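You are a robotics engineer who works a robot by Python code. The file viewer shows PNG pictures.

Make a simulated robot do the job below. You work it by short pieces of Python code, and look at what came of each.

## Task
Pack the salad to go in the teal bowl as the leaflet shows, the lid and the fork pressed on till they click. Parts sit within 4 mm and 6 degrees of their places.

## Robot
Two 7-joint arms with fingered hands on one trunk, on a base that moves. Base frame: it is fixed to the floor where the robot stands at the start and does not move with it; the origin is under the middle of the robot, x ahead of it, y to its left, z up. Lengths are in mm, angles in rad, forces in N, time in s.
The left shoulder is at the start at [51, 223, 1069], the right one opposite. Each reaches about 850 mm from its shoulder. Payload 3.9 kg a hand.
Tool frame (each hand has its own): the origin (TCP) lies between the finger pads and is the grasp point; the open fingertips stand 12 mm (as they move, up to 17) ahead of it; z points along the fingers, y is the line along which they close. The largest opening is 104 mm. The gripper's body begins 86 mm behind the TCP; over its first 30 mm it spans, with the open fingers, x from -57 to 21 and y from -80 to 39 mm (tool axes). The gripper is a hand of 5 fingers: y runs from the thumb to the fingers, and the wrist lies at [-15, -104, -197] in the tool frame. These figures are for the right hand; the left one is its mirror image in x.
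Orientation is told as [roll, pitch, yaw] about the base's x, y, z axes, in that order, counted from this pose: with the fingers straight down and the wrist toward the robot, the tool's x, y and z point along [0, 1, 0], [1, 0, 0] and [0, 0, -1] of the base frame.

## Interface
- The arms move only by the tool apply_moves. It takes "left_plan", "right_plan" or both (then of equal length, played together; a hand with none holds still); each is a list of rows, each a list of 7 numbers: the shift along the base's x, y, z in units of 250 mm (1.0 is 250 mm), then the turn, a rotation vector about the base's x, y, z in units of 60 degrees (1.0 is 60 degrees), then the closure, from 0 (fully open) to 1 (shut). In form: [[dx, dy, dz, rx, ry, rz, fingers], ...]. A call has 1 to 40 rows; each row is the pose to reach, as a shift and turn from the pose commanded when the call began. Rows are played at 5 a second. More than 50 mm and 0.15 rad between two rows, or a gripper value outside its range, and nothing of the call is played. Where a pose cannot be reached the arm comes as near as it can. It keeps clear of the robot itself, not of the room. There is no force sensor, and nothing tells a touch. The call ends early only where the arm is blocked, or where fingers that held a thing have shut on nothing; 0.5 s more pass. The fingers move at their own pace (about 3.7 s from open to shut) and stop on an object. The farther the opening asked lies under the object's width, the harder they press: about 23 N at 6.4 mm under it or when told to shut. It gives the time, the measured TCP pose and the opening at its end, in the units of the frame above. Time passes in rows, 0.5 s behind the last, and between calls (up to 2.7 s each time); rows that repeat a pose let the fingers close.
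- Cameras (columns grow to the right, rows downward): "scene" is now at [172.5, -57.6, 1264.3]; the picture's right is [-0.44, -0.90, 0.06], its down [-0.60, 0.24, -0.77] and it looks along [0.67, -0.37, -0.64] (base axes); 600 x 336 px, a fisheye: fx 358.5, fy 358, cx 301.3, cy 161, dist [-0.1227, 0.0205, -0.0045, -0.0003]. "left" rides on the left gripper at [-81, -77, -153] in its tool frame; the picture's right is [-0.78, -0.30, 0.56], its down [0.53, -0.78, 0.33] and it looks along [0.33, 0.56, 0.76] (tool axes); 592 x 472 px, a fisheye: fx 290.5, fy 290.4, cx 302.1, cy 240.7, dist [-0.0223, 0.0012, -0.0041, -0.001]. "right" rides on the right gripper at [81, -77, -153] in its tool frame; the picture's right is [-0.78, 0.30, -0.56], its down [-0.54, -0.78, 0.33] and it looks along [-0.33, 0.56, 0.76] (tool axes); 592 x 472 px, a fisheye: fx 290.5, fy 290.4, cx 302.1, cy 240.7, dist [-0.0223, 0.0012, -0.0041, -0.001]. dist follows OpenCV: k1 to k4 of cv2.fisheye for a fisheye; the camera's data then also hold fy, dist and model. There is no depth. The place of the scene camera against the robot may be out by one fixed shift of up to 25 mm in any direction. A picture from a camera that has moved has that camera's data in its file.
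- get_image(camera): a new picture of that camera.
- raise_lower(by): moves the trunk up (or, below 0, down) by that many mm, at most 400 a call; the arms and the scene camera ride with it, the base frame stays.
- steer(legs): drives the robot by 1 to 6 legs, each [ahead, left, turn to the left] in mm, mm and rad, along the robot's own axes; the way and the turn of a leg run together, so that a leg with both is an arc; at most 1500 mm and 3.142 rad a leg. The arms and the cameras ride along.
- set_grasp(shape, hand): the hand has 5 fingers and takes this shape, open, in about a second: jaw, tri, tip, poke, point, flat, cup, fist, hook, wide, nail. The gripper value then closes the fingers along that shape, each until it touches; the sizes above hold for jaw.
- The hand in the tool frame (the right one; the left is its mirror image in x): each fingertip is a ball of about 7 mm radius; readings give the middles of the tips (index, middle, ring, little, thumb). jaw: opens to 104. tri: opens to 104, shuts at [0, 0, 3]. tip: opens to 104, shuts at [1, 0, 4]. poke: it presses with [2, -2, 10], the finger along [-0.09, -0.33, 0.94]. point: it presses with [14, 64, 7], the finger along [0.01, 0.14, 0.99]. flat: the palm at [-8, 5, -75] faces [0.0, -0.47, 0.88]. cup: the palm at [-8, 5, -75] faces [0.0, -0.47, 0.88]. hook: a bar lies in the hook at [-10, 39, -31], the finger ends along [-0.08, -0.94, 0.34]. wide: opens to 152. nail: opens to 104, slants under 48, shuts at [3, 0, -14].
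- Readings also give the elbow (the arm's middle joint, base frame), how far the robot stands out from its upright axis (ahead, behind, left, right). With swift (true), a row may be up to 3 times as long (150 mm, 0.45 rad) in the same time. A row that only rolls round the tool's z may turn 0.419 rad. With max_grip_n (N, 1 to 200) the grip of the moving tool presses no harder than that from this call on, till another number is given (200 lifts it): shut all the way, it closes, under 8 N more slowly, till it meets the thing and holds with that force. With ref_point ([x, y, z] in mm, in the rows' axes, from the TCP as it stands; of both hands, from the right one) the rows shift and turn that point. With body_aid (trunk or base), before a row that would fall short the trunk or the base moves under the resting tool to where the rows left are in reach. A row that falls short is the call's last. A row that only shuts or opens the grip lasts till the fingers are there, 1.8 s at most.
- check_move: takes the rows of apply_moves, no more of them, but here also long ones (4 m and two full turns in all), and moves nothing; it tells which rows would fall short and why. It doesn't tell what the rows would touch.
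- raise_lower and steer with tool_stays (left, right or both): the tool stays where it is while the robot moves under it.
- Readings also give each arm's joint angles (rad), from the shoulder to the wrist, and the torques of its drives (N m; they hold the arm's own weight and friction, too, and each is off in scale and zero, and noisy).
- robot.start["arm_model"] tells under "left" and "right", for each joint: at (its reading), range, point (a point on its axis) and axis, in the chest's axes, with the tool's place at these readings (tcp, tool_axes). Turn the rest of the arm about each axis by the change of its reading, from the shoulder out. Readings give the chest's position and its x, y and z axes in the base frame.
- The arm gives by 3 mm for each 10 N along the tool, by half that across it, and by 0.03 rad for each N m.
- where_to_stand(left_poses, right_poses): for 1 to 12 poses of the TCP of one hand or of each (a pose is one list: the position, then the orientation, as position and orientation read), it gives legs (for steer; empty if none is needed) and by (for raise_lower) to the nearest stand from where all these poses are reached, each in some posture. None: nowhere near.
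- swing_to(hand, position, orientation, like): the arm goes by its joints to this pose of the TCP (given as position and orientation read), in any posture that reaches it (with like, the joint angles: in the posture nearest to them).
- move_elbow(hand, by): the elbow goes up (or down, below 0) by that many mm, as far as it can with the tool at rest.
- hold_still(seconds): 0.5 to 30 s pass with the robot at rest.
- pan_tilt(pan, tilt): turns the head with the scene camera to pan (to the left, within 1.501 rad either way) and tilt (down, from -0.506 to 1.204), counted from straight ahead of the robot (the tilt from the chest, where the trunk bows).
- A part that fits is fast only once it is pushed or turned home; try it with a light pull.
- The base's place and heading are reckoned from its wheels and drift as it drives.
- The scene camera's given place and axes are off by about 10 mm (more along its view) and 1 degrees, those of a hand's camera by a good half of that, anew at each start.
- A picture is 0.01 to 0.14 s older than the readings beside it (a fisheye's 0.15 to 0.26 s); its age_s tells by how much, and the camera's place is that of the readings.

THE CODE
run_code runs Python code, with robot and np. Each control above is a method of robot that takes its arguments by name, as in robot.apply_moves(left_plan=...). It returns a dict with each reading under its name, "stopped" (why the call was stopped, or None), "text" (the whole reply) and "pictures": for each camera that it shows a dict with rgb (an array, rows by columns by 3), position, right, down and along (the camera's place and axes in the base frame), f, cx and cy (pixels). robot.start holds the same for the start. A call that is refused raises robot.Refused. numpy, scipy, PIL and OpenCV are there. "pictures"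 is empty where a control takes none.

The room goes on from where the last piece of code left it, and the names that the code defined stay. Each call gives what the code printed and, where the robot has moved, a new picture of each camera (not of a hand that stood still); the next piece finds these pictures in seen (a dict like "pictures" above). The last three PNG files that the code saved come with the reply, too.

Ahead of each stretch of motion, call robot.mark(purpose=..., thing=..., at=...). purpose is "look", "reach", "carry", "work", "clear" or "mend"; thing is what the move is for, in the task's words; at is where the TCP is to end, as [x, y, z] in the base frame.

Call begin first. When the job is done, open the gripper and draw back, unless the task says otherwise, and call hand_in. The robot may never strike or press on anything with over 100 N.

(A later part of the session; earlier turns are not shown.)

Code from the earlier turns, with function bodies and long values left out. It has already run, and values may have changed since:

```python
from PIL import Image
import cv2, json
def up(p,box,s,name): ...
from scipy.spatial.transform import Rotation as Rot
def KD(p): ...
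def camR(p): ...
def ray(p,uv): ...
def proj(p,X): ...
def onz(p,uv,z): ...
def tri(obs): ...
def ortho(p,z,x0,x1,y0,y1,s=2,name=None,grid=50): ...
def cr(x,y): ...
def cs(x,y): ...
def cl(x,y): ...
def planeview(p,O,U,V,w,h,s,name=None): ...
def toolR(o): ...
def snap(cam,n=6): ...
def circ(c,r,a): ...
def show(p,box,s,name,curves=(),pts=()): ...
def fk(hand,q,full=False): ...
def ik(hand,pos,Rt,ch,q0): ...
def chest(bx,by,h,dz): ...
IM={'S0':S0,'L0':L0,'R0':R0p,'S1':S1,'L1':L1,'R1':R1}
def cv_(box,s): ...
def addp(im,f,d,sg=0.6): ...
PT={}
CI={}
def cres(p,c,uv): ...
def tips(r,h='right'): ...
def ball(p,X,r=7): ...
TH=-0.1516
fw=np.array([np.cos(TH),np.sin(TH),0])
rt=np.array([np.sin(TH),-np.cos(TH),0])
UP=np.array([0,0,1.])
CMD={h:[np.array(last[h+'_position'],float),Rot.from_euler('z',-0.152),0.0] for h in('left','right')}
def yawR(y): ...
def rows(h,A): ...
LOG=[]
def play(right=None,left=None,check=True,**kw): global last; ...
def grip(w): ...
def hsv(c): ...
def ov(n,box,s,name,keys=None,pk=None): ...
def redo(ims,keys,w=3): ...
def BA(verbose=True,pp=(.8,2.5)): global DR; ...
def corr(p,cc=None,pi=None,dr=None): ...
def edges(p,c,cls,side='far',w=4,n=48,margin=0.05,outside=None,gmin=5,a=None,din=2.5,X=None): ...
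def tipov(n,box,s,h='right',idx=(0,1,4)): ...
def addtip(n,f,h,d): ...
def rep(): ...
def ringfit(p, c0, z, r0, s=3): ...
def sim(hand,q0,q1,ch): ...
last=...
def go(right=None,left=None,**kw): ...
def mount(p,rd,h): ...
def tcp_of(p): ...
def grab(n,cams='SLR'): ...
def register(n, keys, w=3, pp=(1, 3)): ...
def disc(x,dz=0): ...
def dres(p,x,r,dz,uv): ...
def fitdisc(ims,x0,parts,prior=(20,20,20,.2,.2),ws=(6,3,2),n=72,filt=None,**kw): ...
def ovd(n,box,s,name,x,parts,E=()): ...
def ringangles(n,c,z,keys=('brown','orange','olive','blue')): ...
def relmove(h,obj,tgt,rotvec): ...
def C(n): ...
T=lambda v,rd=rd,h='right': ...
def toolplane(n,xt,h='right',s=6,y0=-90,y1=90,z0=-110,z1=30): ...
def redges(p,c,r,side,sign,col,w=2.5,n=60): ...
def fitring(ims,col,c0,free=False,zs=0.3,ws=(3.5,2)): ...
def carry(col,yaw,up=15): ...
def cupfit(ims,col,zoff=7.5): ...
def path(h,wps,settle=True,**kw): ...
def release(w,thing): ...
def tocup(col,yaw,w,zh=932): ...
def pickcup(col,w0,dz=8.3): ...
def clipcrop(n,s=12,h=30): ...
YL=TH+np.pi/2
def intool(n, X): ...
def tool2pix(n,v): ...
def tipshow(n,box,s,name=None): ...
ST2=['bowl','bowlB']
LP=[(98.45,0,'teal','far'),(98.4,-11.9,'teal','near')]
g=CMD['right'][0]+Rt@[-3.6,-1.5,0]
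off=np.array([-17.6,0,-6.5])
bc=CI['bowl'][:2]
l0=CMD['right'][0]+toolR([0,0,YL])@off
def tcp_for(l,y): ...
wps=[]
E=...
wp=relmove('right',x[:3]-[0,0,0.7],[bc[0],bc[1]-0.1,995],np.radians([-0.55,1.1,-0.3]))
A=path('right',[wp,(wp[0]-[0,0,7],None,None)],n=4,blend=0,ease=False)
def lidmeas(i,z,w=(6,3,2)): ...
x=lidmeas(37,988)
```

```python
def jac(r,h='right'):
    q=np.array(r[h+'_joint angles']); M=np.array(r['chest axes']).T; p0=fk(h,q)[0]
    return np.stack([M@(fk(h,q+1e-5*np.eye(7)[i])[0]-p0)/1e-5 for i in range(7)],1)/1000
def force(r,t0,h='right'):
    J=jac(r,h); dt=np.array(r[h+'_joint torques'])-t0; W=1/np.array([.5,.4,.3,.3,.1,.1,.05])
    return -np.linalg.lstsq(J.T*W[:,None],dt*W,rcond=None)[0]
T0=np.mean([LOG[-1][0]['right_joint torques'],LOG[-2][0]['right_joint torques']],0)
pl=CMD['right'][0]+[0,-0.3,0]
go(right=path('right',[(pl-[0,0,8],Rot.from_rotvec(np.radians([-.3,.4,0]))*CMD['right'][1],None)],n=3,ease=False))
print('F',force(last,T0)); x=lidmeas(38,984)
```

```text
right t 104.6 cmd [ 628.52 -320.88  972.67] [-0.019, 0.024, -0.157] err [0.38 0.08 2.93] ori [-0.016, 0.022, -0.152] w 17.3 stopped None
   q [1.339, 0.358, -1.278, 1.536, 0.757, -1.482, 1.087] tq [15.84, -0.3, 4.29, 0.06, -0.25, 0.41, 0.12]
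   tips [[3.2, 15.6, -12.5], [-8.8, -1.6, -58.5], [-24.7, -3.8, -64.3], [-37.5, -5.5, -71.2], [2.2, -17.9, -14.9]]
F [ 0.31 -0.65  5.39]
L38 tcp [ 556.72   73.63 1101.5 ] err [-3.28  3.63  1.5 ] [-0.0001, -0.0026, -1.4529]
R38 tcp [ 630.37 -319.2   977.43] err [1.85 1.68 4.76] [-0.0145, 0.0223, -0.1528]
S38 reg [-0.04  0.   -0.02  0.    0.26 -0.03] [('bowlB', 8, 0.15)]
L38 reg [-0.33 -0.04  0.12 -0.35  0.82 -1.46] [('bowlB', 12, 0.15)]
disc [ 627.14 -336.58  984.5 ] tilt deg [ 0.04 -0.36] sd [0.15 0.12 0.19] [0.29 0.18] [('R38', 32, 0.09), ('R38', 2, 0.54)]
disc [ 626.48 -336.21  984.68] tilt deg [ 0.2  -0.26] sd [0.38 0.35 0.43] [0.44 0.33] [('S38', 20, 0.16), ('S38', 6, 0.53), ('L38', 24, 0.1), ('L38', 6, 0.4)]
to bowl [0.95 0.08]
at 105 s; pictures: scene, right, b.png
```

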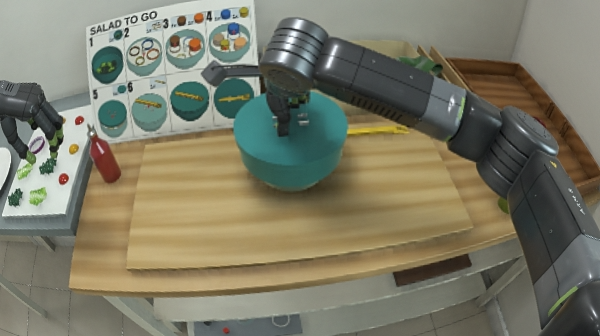

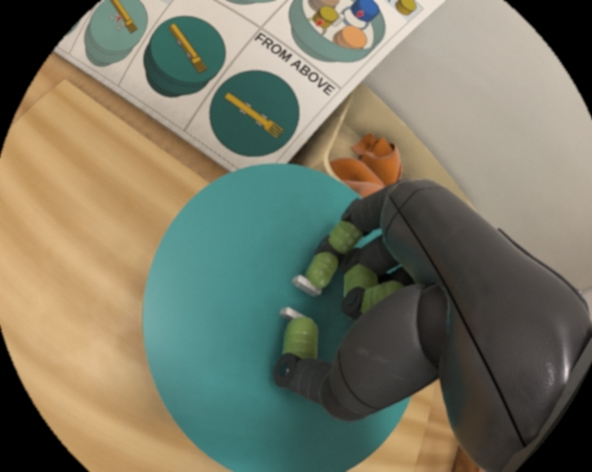

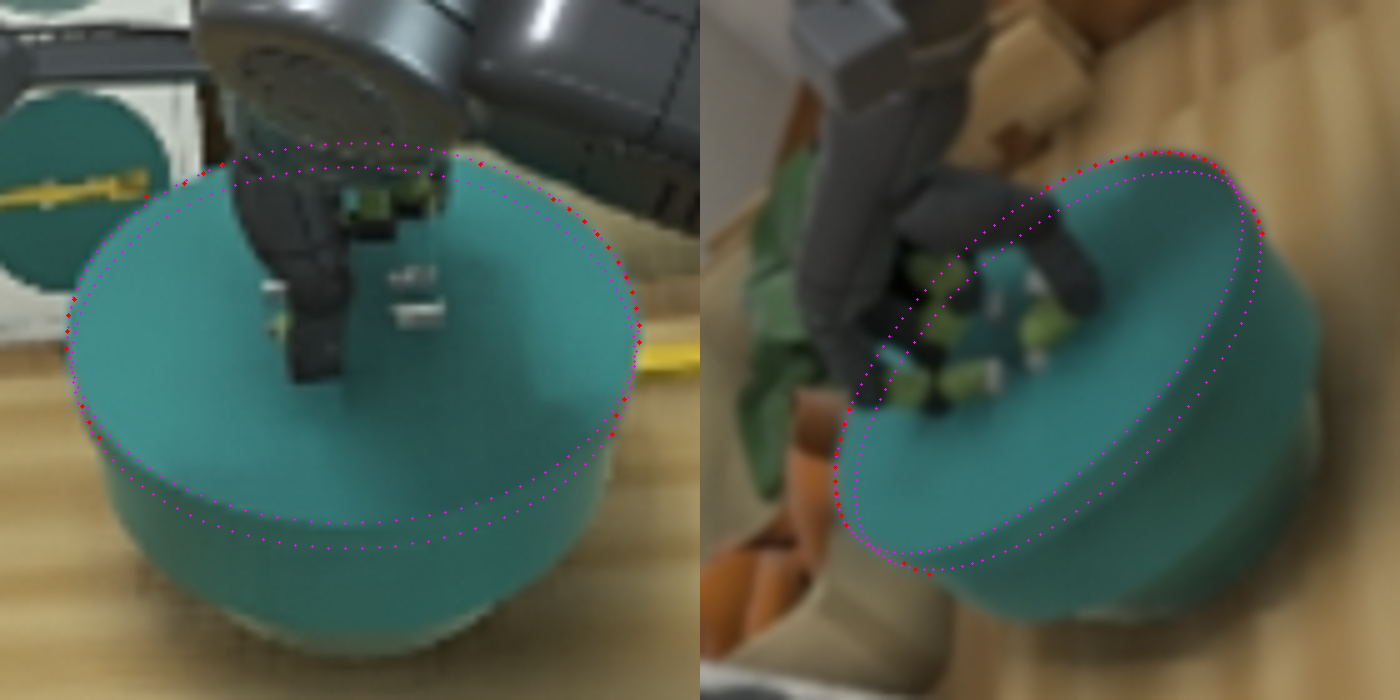

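```python
robot.mark(purpose='work',thing='lid',at=(CMD['right'][0]-[0,0,8]).tolist())
go(right=path('right',[(CMD['right'][0]-[0.5,0,8],None,None)],n=3,ease=False))
print('F',force(last,T0)); x=lidmeas(39,983)
```

```text
right t 105.5 cmd [ 628.02 -320.88  964.67] [-0.019, 0.024, -0.157] err [ 2.08  0.98 11.23] ori [-0.01, 0.013, -0.154] w 19.0 stopped None
   q [1.333, 0.358, -1.278, 1.538, 0.747, -1.473, 1.091] tq [10.08, -0.77, 1.02, -0.88, 0.56, -0.02, 0.03]
   tips [[2.8, 16.1, -13.9], [-8.8, -1.6, -58.5], [-24.7, -3.8, -64.3], [-37.5, -5.5, -71.2], [2.2, -17.9, -14.9]]
F [-0.02 -1.32 15.19]
L39 tcp [ 554.76   72.71 1101.96] err [-5.24  2.71  1.96] [-0.0015, -0.0035, -1.4525]
R39 tcp [ 629.14 -319.39  976.91] err [ 1.12  1.49 12.24] [-0.0119, 0.0129, -0.1537]
S39 reg [-0.01 -0.03  0.01 -0.14  0.03 -0.12] [('bowlB', 8, 0.11)]
L39 reg [-0.04  0.19 -0.14  1.15  0.33  0.12] [('bowlB', 9, 0.07)]
disc [ 626.23 -336.81  984.92] tilt deg [-0.06 -0.23] sd [0.19 0.12 0.2 ] [0.31 0.19] [('R39', 31, 0.1), ('R39', 3, 0.51)]
disc [ 625.98 -336.25  984.11] tilt deg [-0.42 -0.52] sd [0.38 0.36 0.44] [0.48 0.34] [('S39', 17, 0.16), ('S39', 6, 0.68), ('L39', 24, 0.07), ('L39', 6, 0.31)]
to bowl [0.45 0.04]
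at 106 s; pictures: scene, b.png
```

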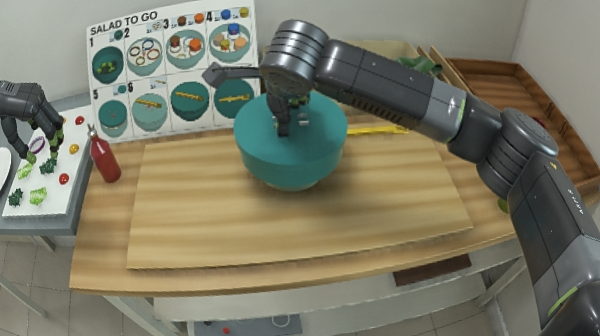

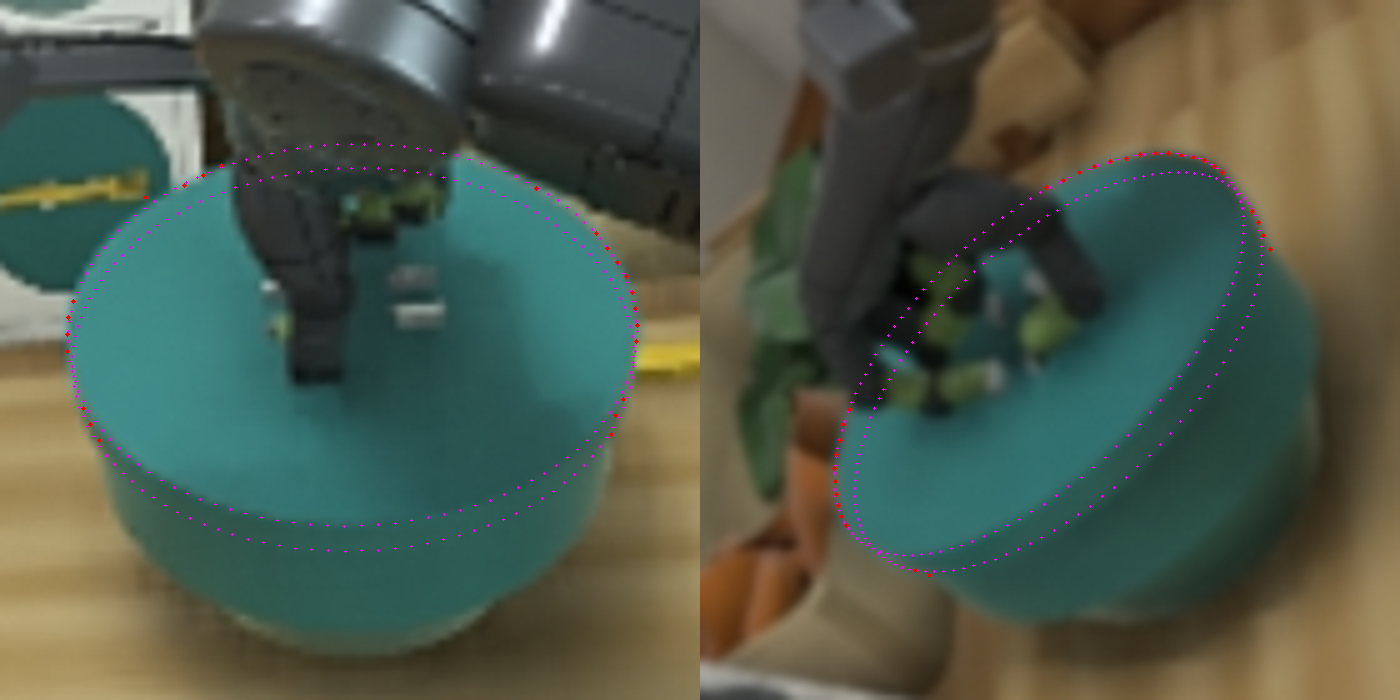

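```python
go(right=path('right',[(CMD['right'][0]-[0,0,9],None,None)],n=3,ease=False))
print('F',force(last,T0)); x=lidmeas(40,983)
Image.fromarray(np.hstack([tipshow('R38',(255,220,375,400),6),tipshow('R40',(255,220,375,400),6)])).save('a.png')
```

```text
right t 106.4 cmd [ 628.02 -320.88  955.67] [-0.019, 0.024, -0.157] err [ 2.78  0.68 17.63] ori [-0.007, -0.001, -0.154] w 21.1 stopped None
   q [1.325, 0.36, -1.278, 1.538, 0.731, -1.461, 1.096] tq [2.88, -0.51, -2.68, -1.36, 1.61, -0.06, 0.06]
   tips [[3.6, 16.7, -15.4], [-8.8, -1.6, -58.5], [-24.7, -3.8, -64.3], [-37.5, -5.5, -71.2], [2.5, -18.1, -16.1]]
F [-1.88 -3.49 27.17]
L40 tcp [ 552.81   72.98 1102.66] err [-7.19  2.98  2.66] [0.0011, -0.0047, -1.4535]
R40 tcp [ 629.58 -318.93  973.61] err [ 1.56  1.95 17.94] [-0.0065, 0.0016, -0.1537]
S40 reg [-0.06 -0.12 -0.   -0.45  0.31 -0.54] [('bowlB', 9, 0.1)]
L40 reg [-0.06  0.17 -0.06  0.85  0.3   0.  ] [('bowlB', 11, 0.14)]
disc [ 626.48 -336.28  982.58] tilt deg [-0.02 -0.38] sd [0.19 0.12 0.19] [0.3  0.18] [('R40', 31, 0.11), ('R40', 3, 0.59)]
disc [ 625.77 -336.44  983.47] tilt deg [-0.25 -0.59] sd [0.36 0.34 0.43] [0.47 0.32] [('S40', 17, 0.14), ('S40', 6, 0.71), ('L40', 24, 0.07), ('L40', 8, 0.3)]
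to bowl [ 0.25 -0.15]
at 106 s; pictures: scene, b.png, a.png
```

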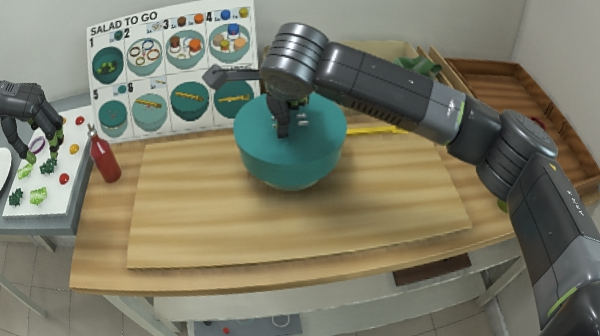

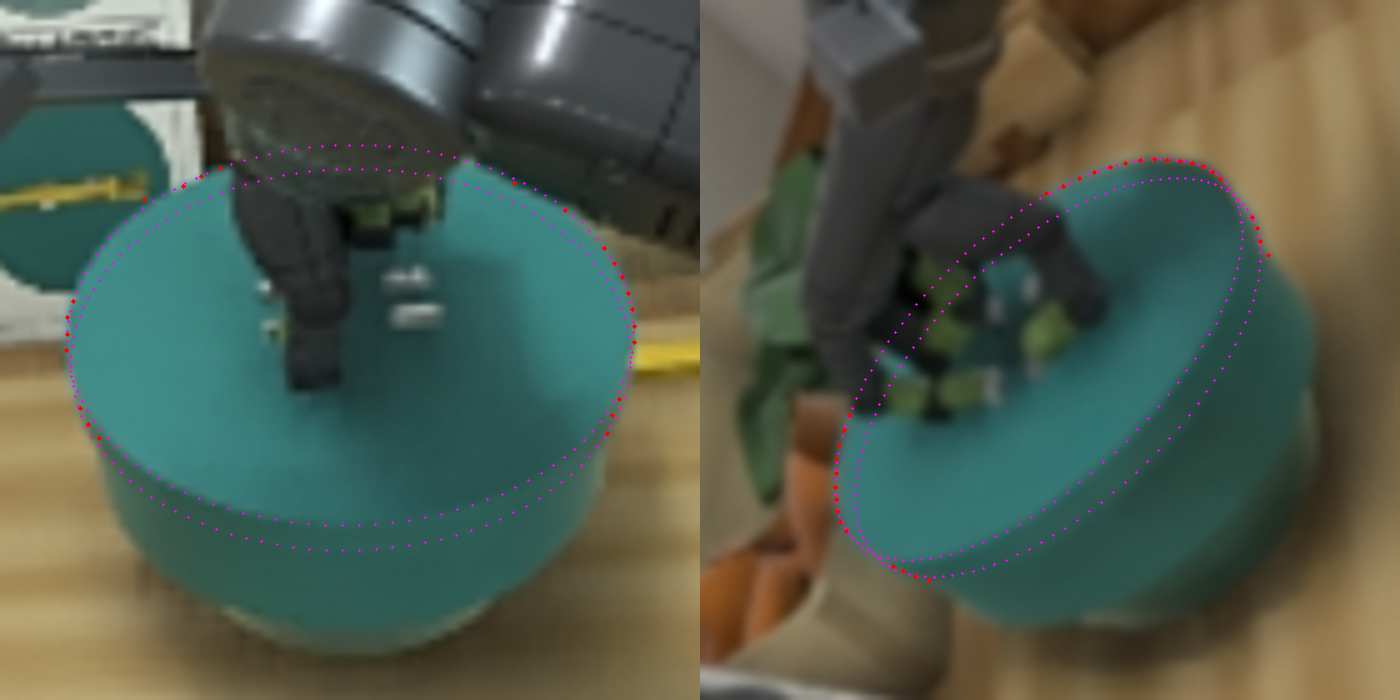

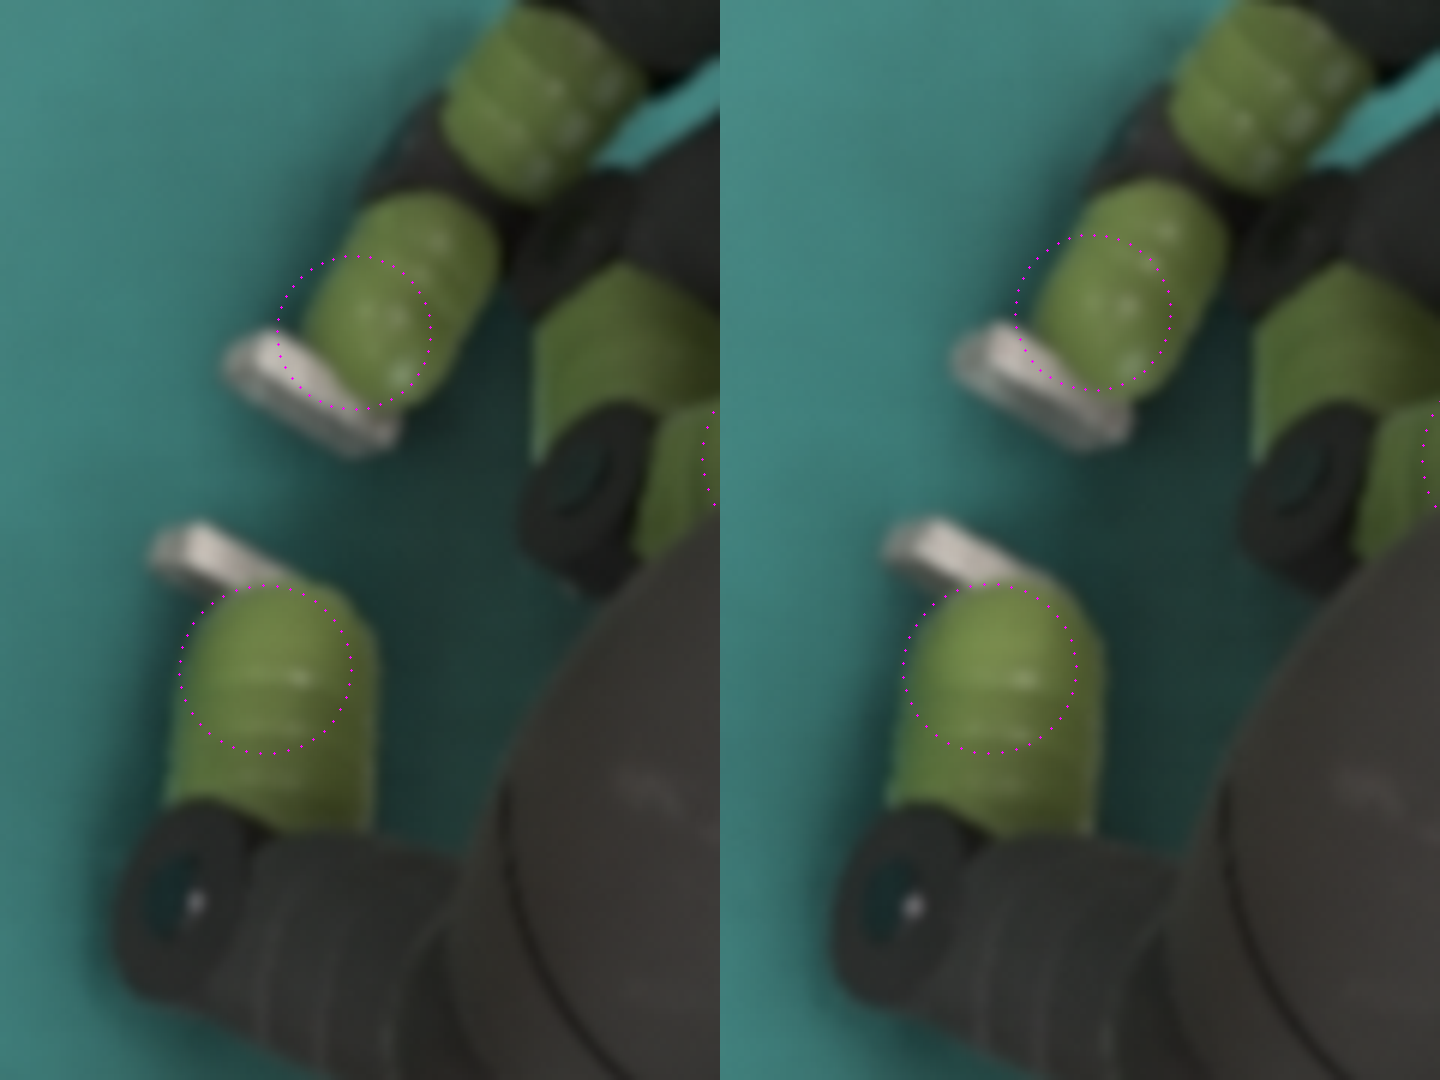

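```python
c=CMD['right'][0].copy(); c[2]=980.2
robot.mark(purpose='work',thing='lid, light pull',at=c.tolist())
go(right=path('right',[(c,None,None)],n=5))
print('F',force(last,T0)); x=lidmeas(41,985)
Image.fromarray(np.hstack([tipshow('R38',(255,220,375,400),6),tipshow('R41',(255,220,375,400),6)])).save('a.png')
```

```text
right t 107.9 cmd [ 628.02 -320.88  980.2 ] [-0.019, 0.024, -0.157] err [ 0.38  1.88 -1.8 ] ori [-0.018, 0.028, -0.15] w 16.5 stopped None
   q [1.337, 0.358, -1.267, 1.545, 0.759, -1.497, 1.082] tq [22.6, -0.11, 7.7, 0.89, -1.04, 0.91, 0.25]
   tips [[3.1, 16.4, -13.8], [-8.8, -1.6, -58.5], [-24.7, -3.8, -64.3], [-37.5, -5.5, -71.2], [2.2, -18.2, -14.2]]
F [ 0.54 -0.29 -5.25]
L41 tcp [ 557.2    73.59 1100.82] err [-2.8   3.59  0.82] [-0.0013, -0.0015, -1.4516]
R41 tcp [ 627.19 -318.74  978.84] err [-0.83  2.14 -1.36] [-0.0166, 0.0287, -0.1524]
S41 reg [ 0.04 -0.1   0.07 -0.46 -0.38 -0.35] [('bowlB', 8, 0.06)]
L41 reg [-0.21 -0.21  0.3  -1.6   0.3  -1.19] [('bowlB', 12, 0.1)]
disc [ 624.12 -336.19  985.09] tilt deg [ 0.18 -0.33] sd [0.15 0.11 0.19] [0.29 0.19] [('R41', 32, 0.11), ('R41', 4, 0.39)]
disc [ 626.11 -336.54  983.71] tilt deg [ 0.34 -0.43] sd [0.38 0.35 0.43] [0.41 0.31] [('S41', 22, 0.14), ('S41', 7, 0.55), ('L41', 24, 0.11), ('L41', 6, 0.38)]
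to bowl [ 0.59 -0.26]
at 108 s; pictures: scene, right, left, b.png, a.png
```

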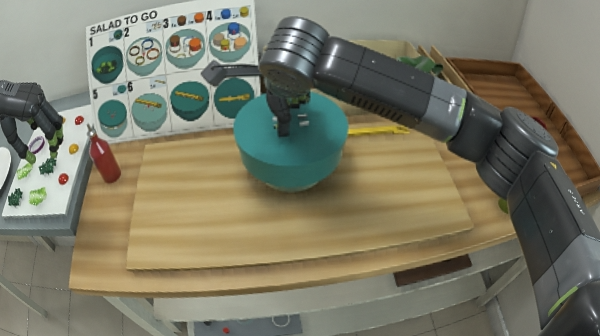

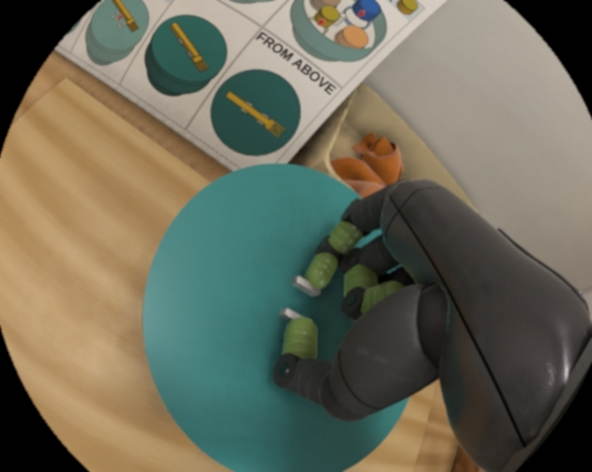

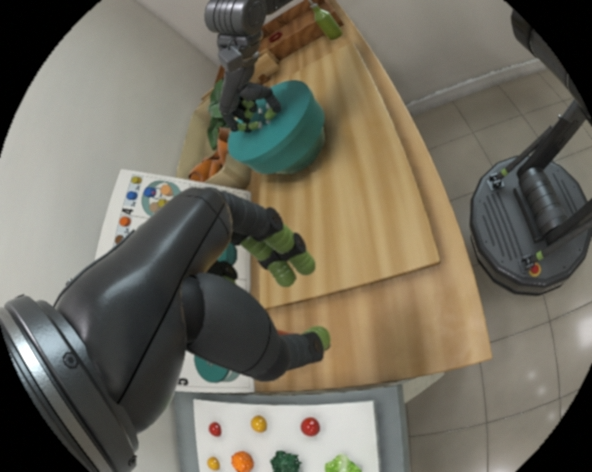

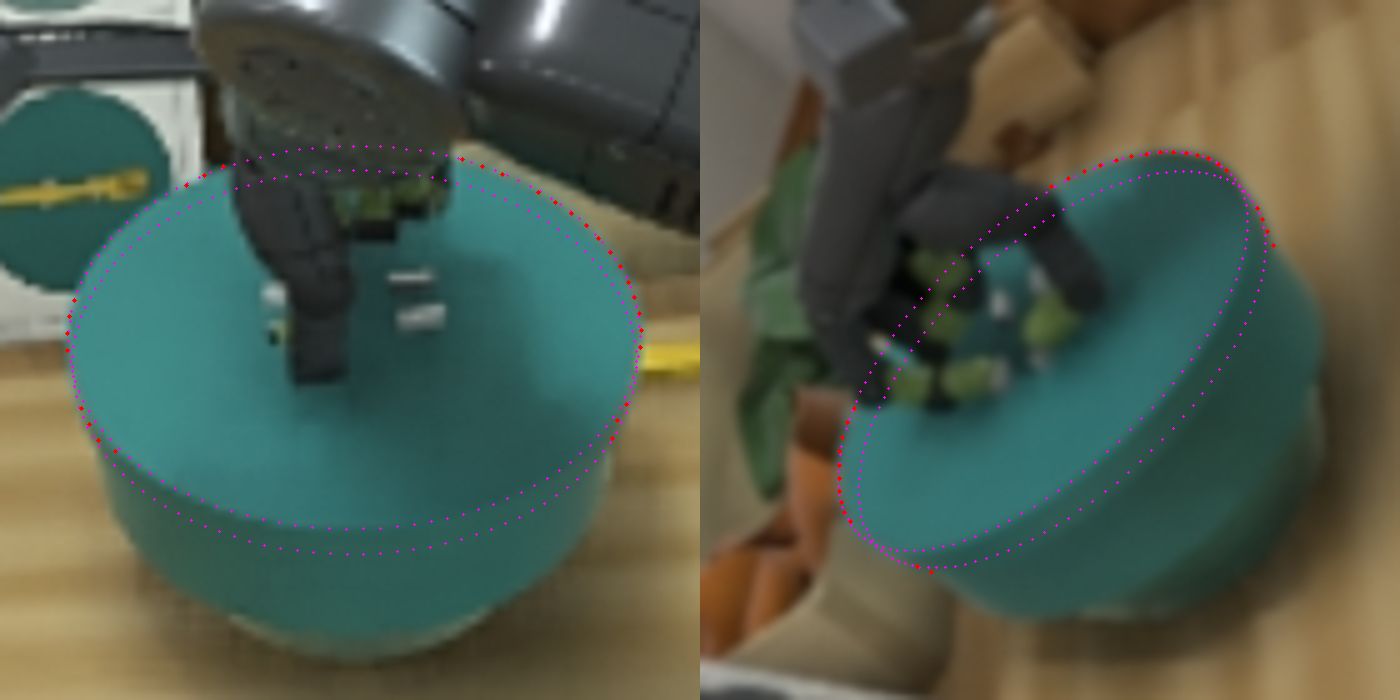

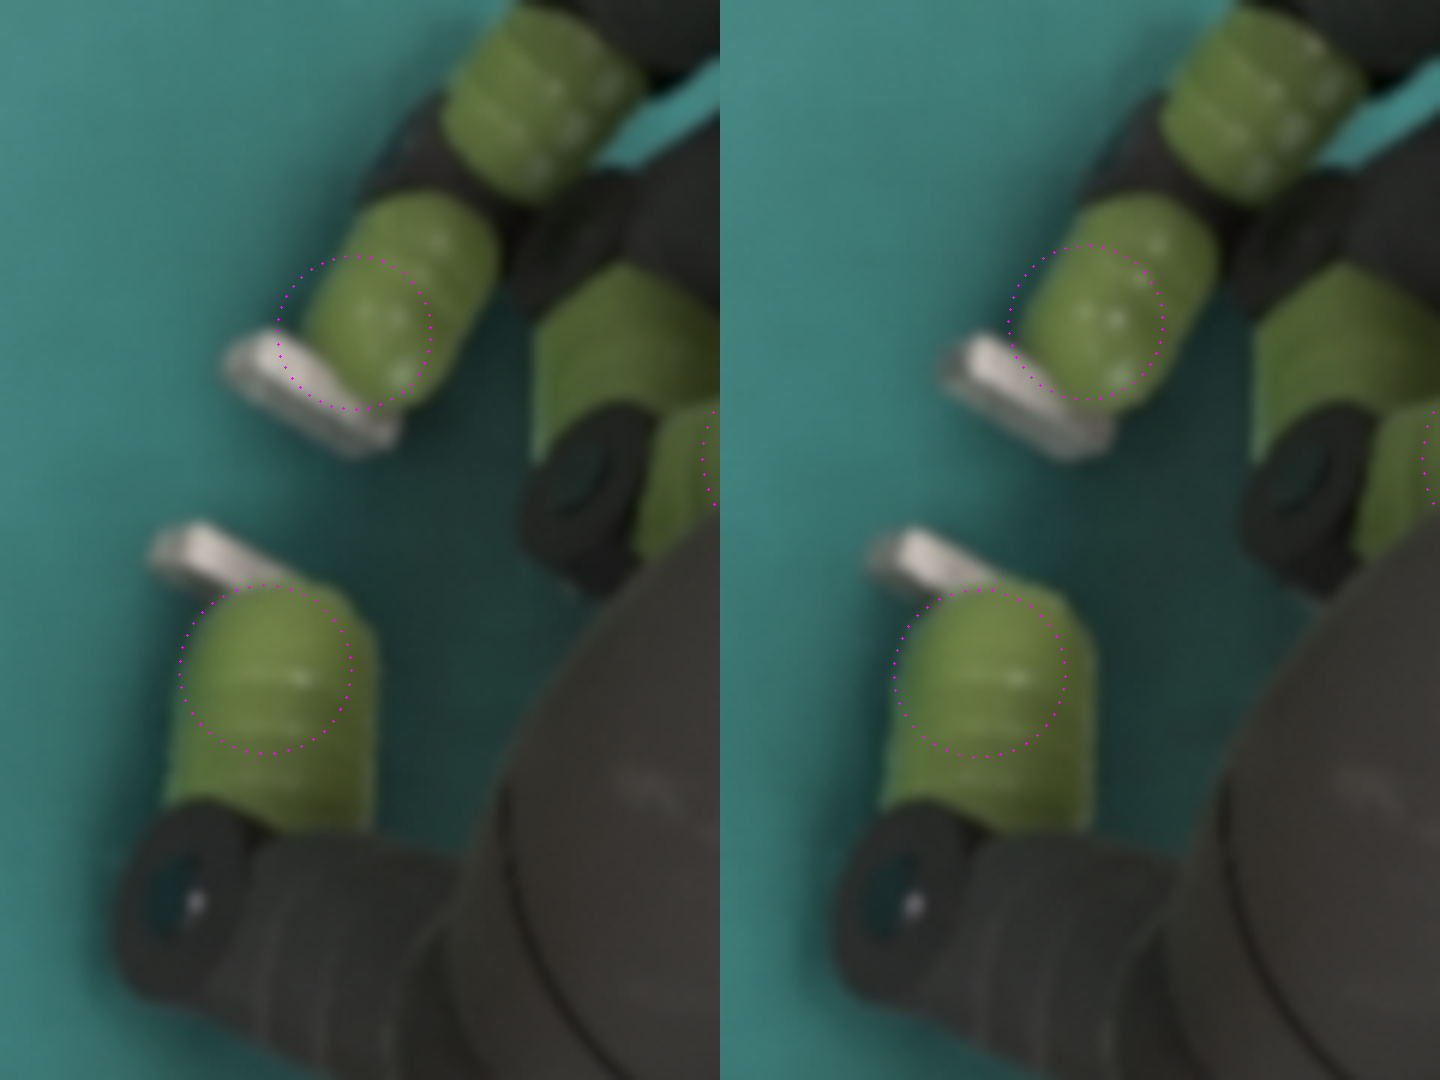

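```python
def tview(n,z,f0,f1,r0,r1,s=6,grid=10):
    im=planeview(C(n) if isinstance(n,str) else n,fw*f1+rt*r0+UP*z,rt,-fw,r1-r0,f1-f0,s); o=im.copy()
    for r_ in range(int(np.ceil(r0/grid)*grid),int(r1),grid): cv2.line(o,(int((r_-r0)*s),0),(int((r_-r0)*s),2000),(255,255,255),1); cv2.putText(o,str(r_),(int((r_-r0)*s),12),0,0.4,(255,0,0))
    for f_ in range(int(np.ceil(f0/grid)*grid),int(f1),grid): cv2.line(o,(0,int((f1-f_)*s)),(3000,int((f1-f_)*s)),(255,255,255),1); cv2.putText(o,str(f_),(0,int((f1-f_)*s)),0,0.4,(255,0,0))
    return cv2.addWeighted(im,.65,o,.35,0)
print(PT['fend']@fw,PT['fend']@rt, np.r_[bc,0]@fw,np.r_[bc,0]@rt)
Image.fromarray(np.vstack([tview(n,882.5,718,758,345,525,7) for n in('R2','L1','R1','L7','S1')])).save('a.png')
Image.fromarray(np.vstack([tview(n,882.5,718,758,345,525,7) for n in('R22','R28','R34','R4','L10')])).save('b.png')
# the leaflet's last two panels from close by
a_=tri([(C('R13'),np.array([237.5,87])),(C('R18'),np.array([273,132])),(C('L5'),np.array([291,123]))])[0]
v=np.array([-0.54,0.08,-0.84]); v-=rt*(v@rt); v/=np.linalg.norm(v)
Image.fromarray(np.vstack([planeview(C(n),a_-rt*245-v*55,rt,v,300,110,5) for n in('R19','L6')])).save('c.png')
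```

```text
739.8224625895313 359.58366039436925 669.1370326915359 237.96202162713172
at 108 s; pictures: a.png, b.png, c.png
```

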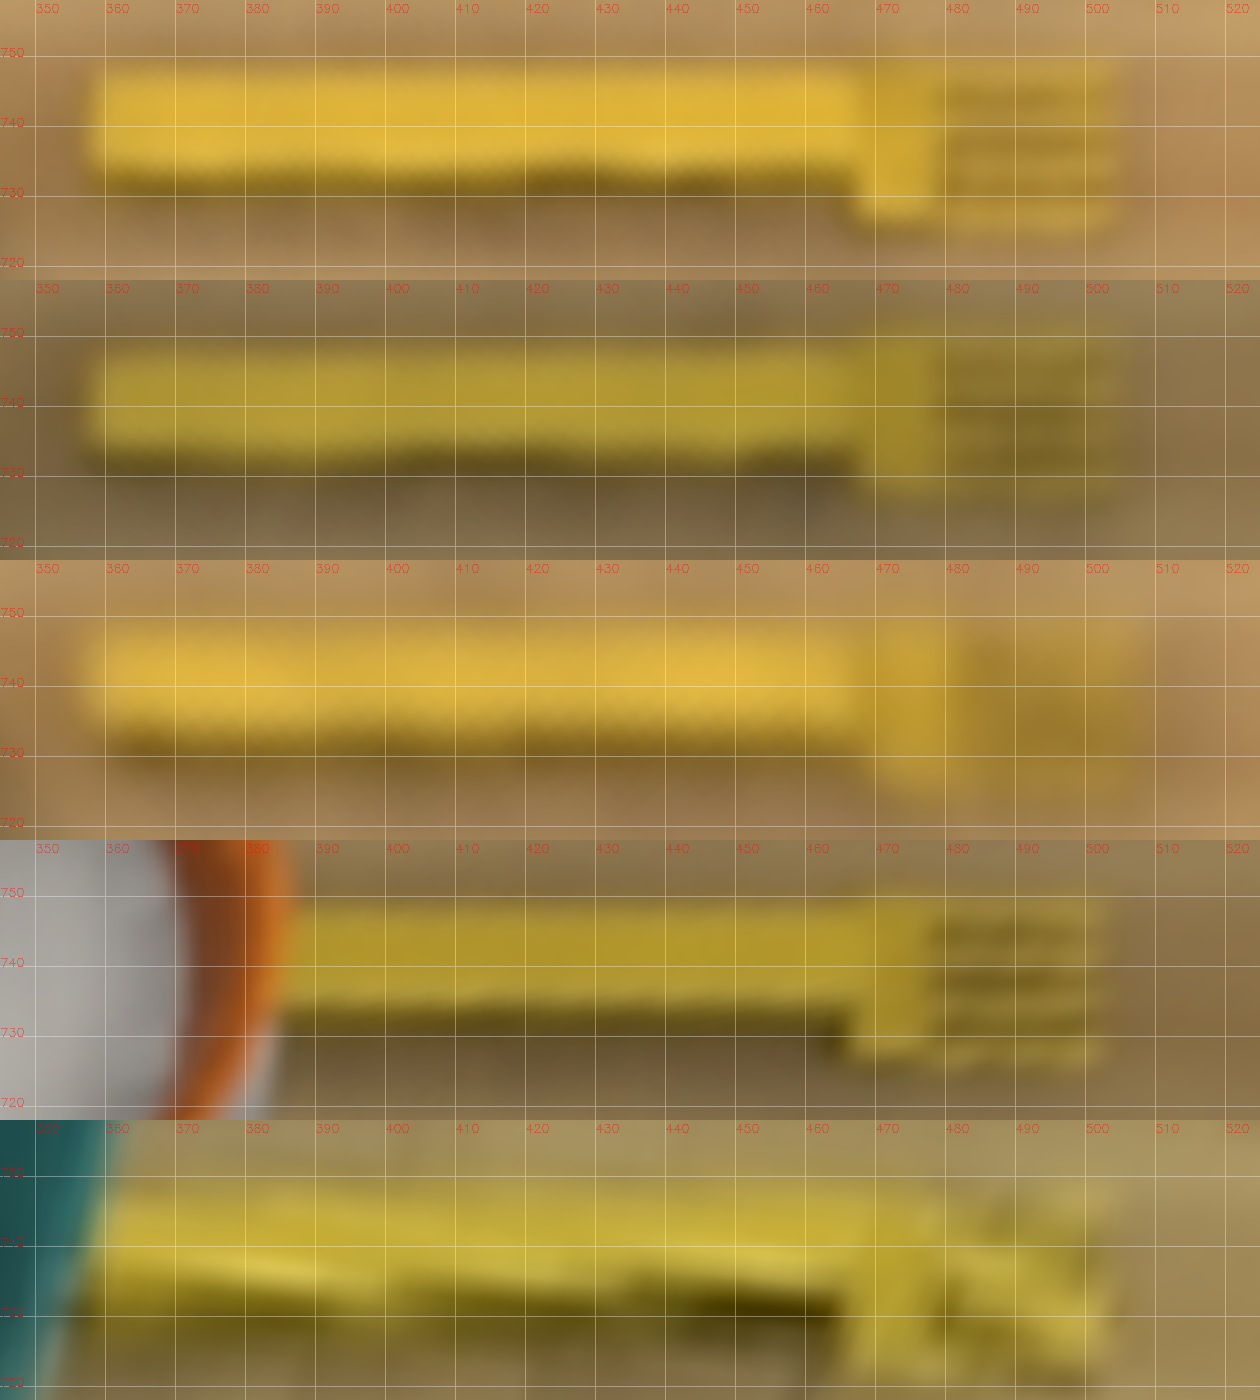

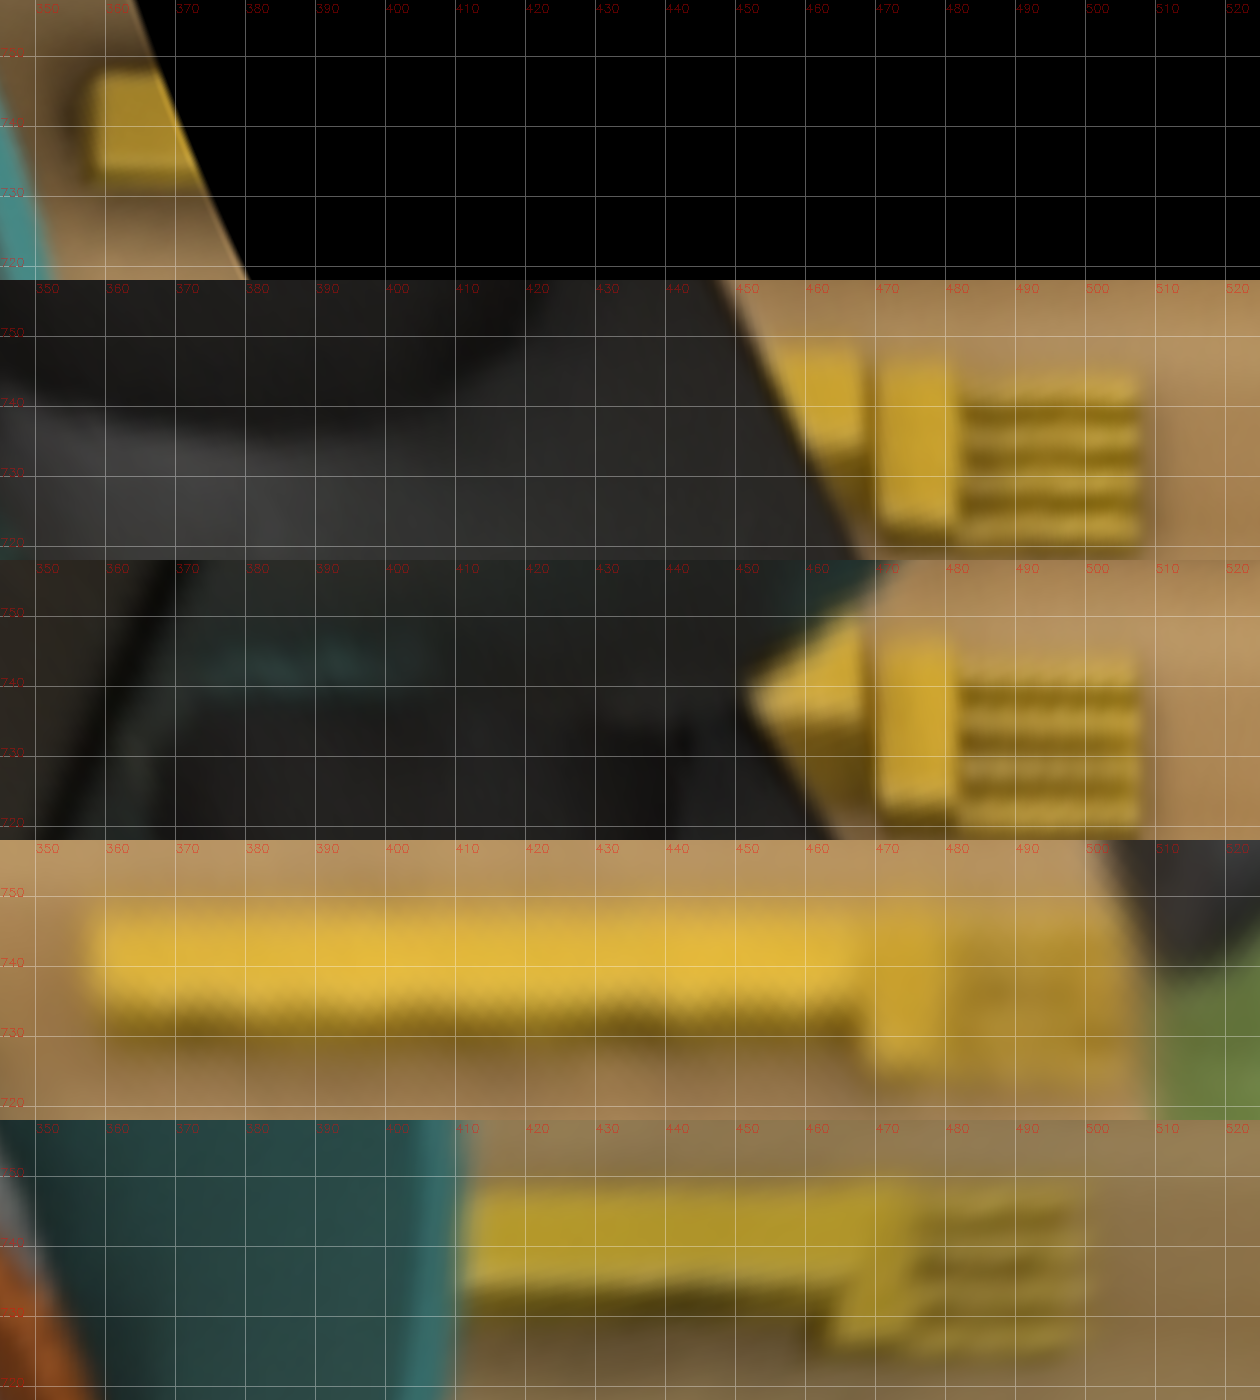

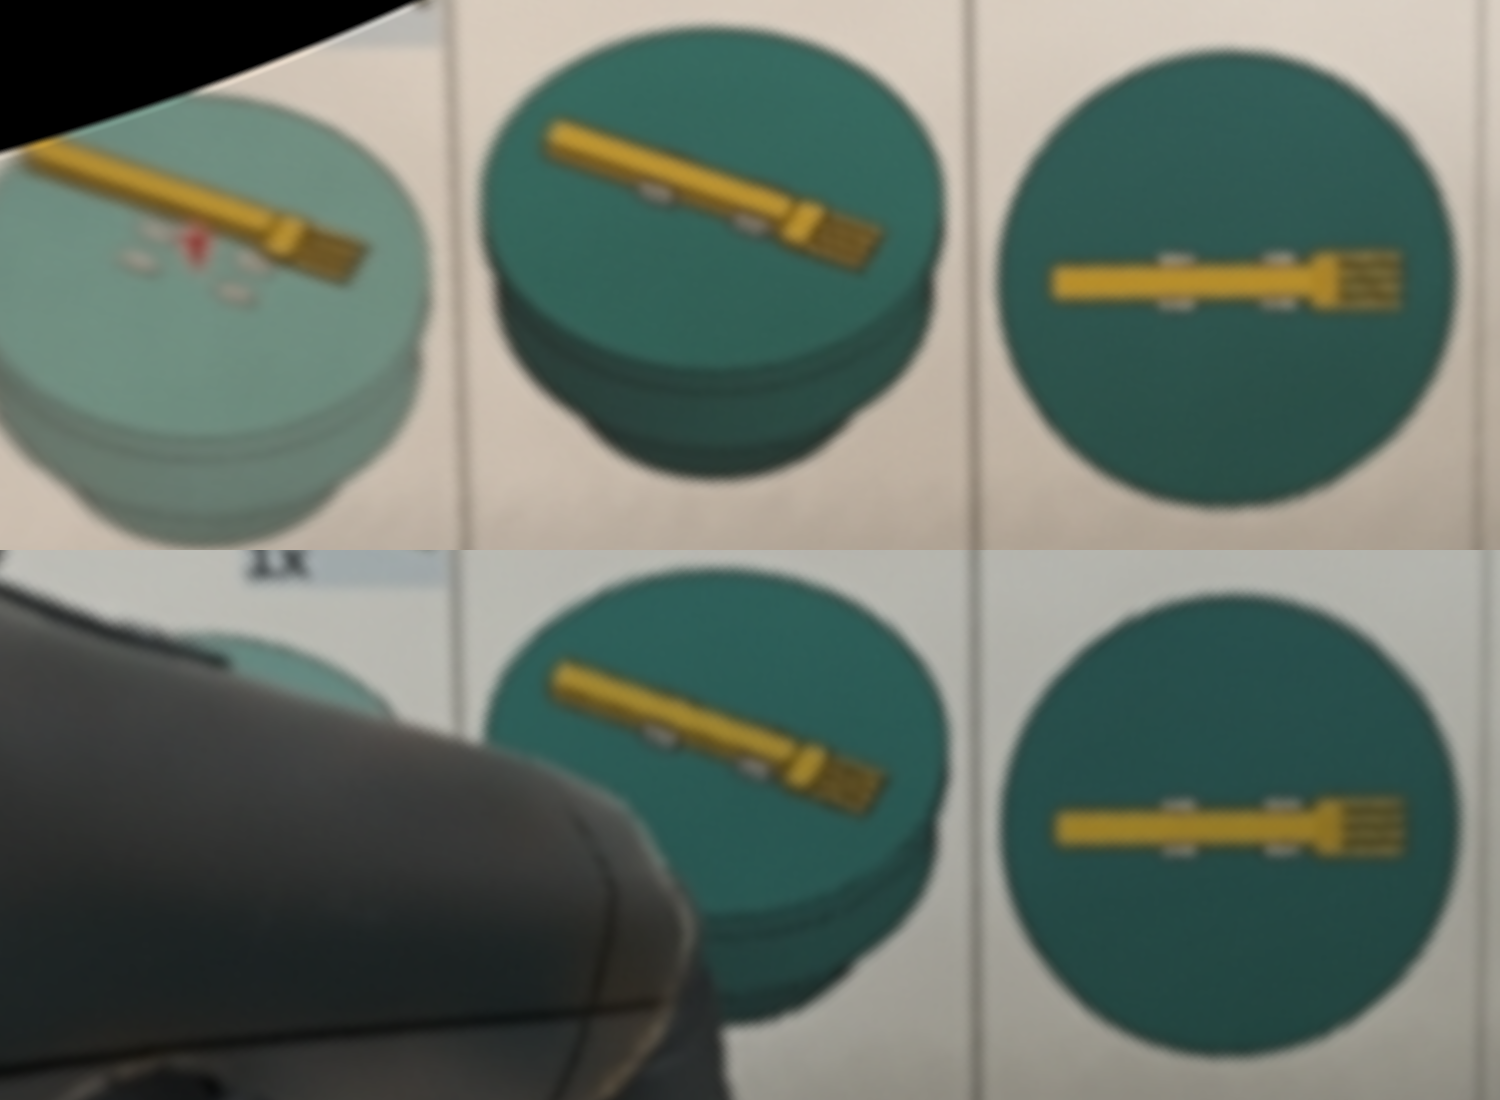

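```python
ims=[]
for s_,r_ in(('S11','R11'),('S28','R28'),('L37','R37'),('L13','R13'),('S37','R37'),('L28','R28')):
    p=C(s_); u=proj(p,np.array([IM[r_]['position'],C(r_)['position']])); b=[int(u[0,0])-30,int(u[0,1])-30]; ims.append(show(p,b+[b[0]+60,b[1]+60],8,None,[ball(p,IM[r_]['position'],20)],[u]))
Image.fromarray(np.vstack([np.hstack(ims[:3]),np.hstack(ims[3:])])).save('a.png')
Image.fromarray(np.vstack([np.hstack([tview(n,z,720,860,360,500,3.4,20) for n in('R2','L7','S1')]) for z in(868,935)])).save('b.png')
```

```text
at 108 s; pictures: a.png, b.png
```

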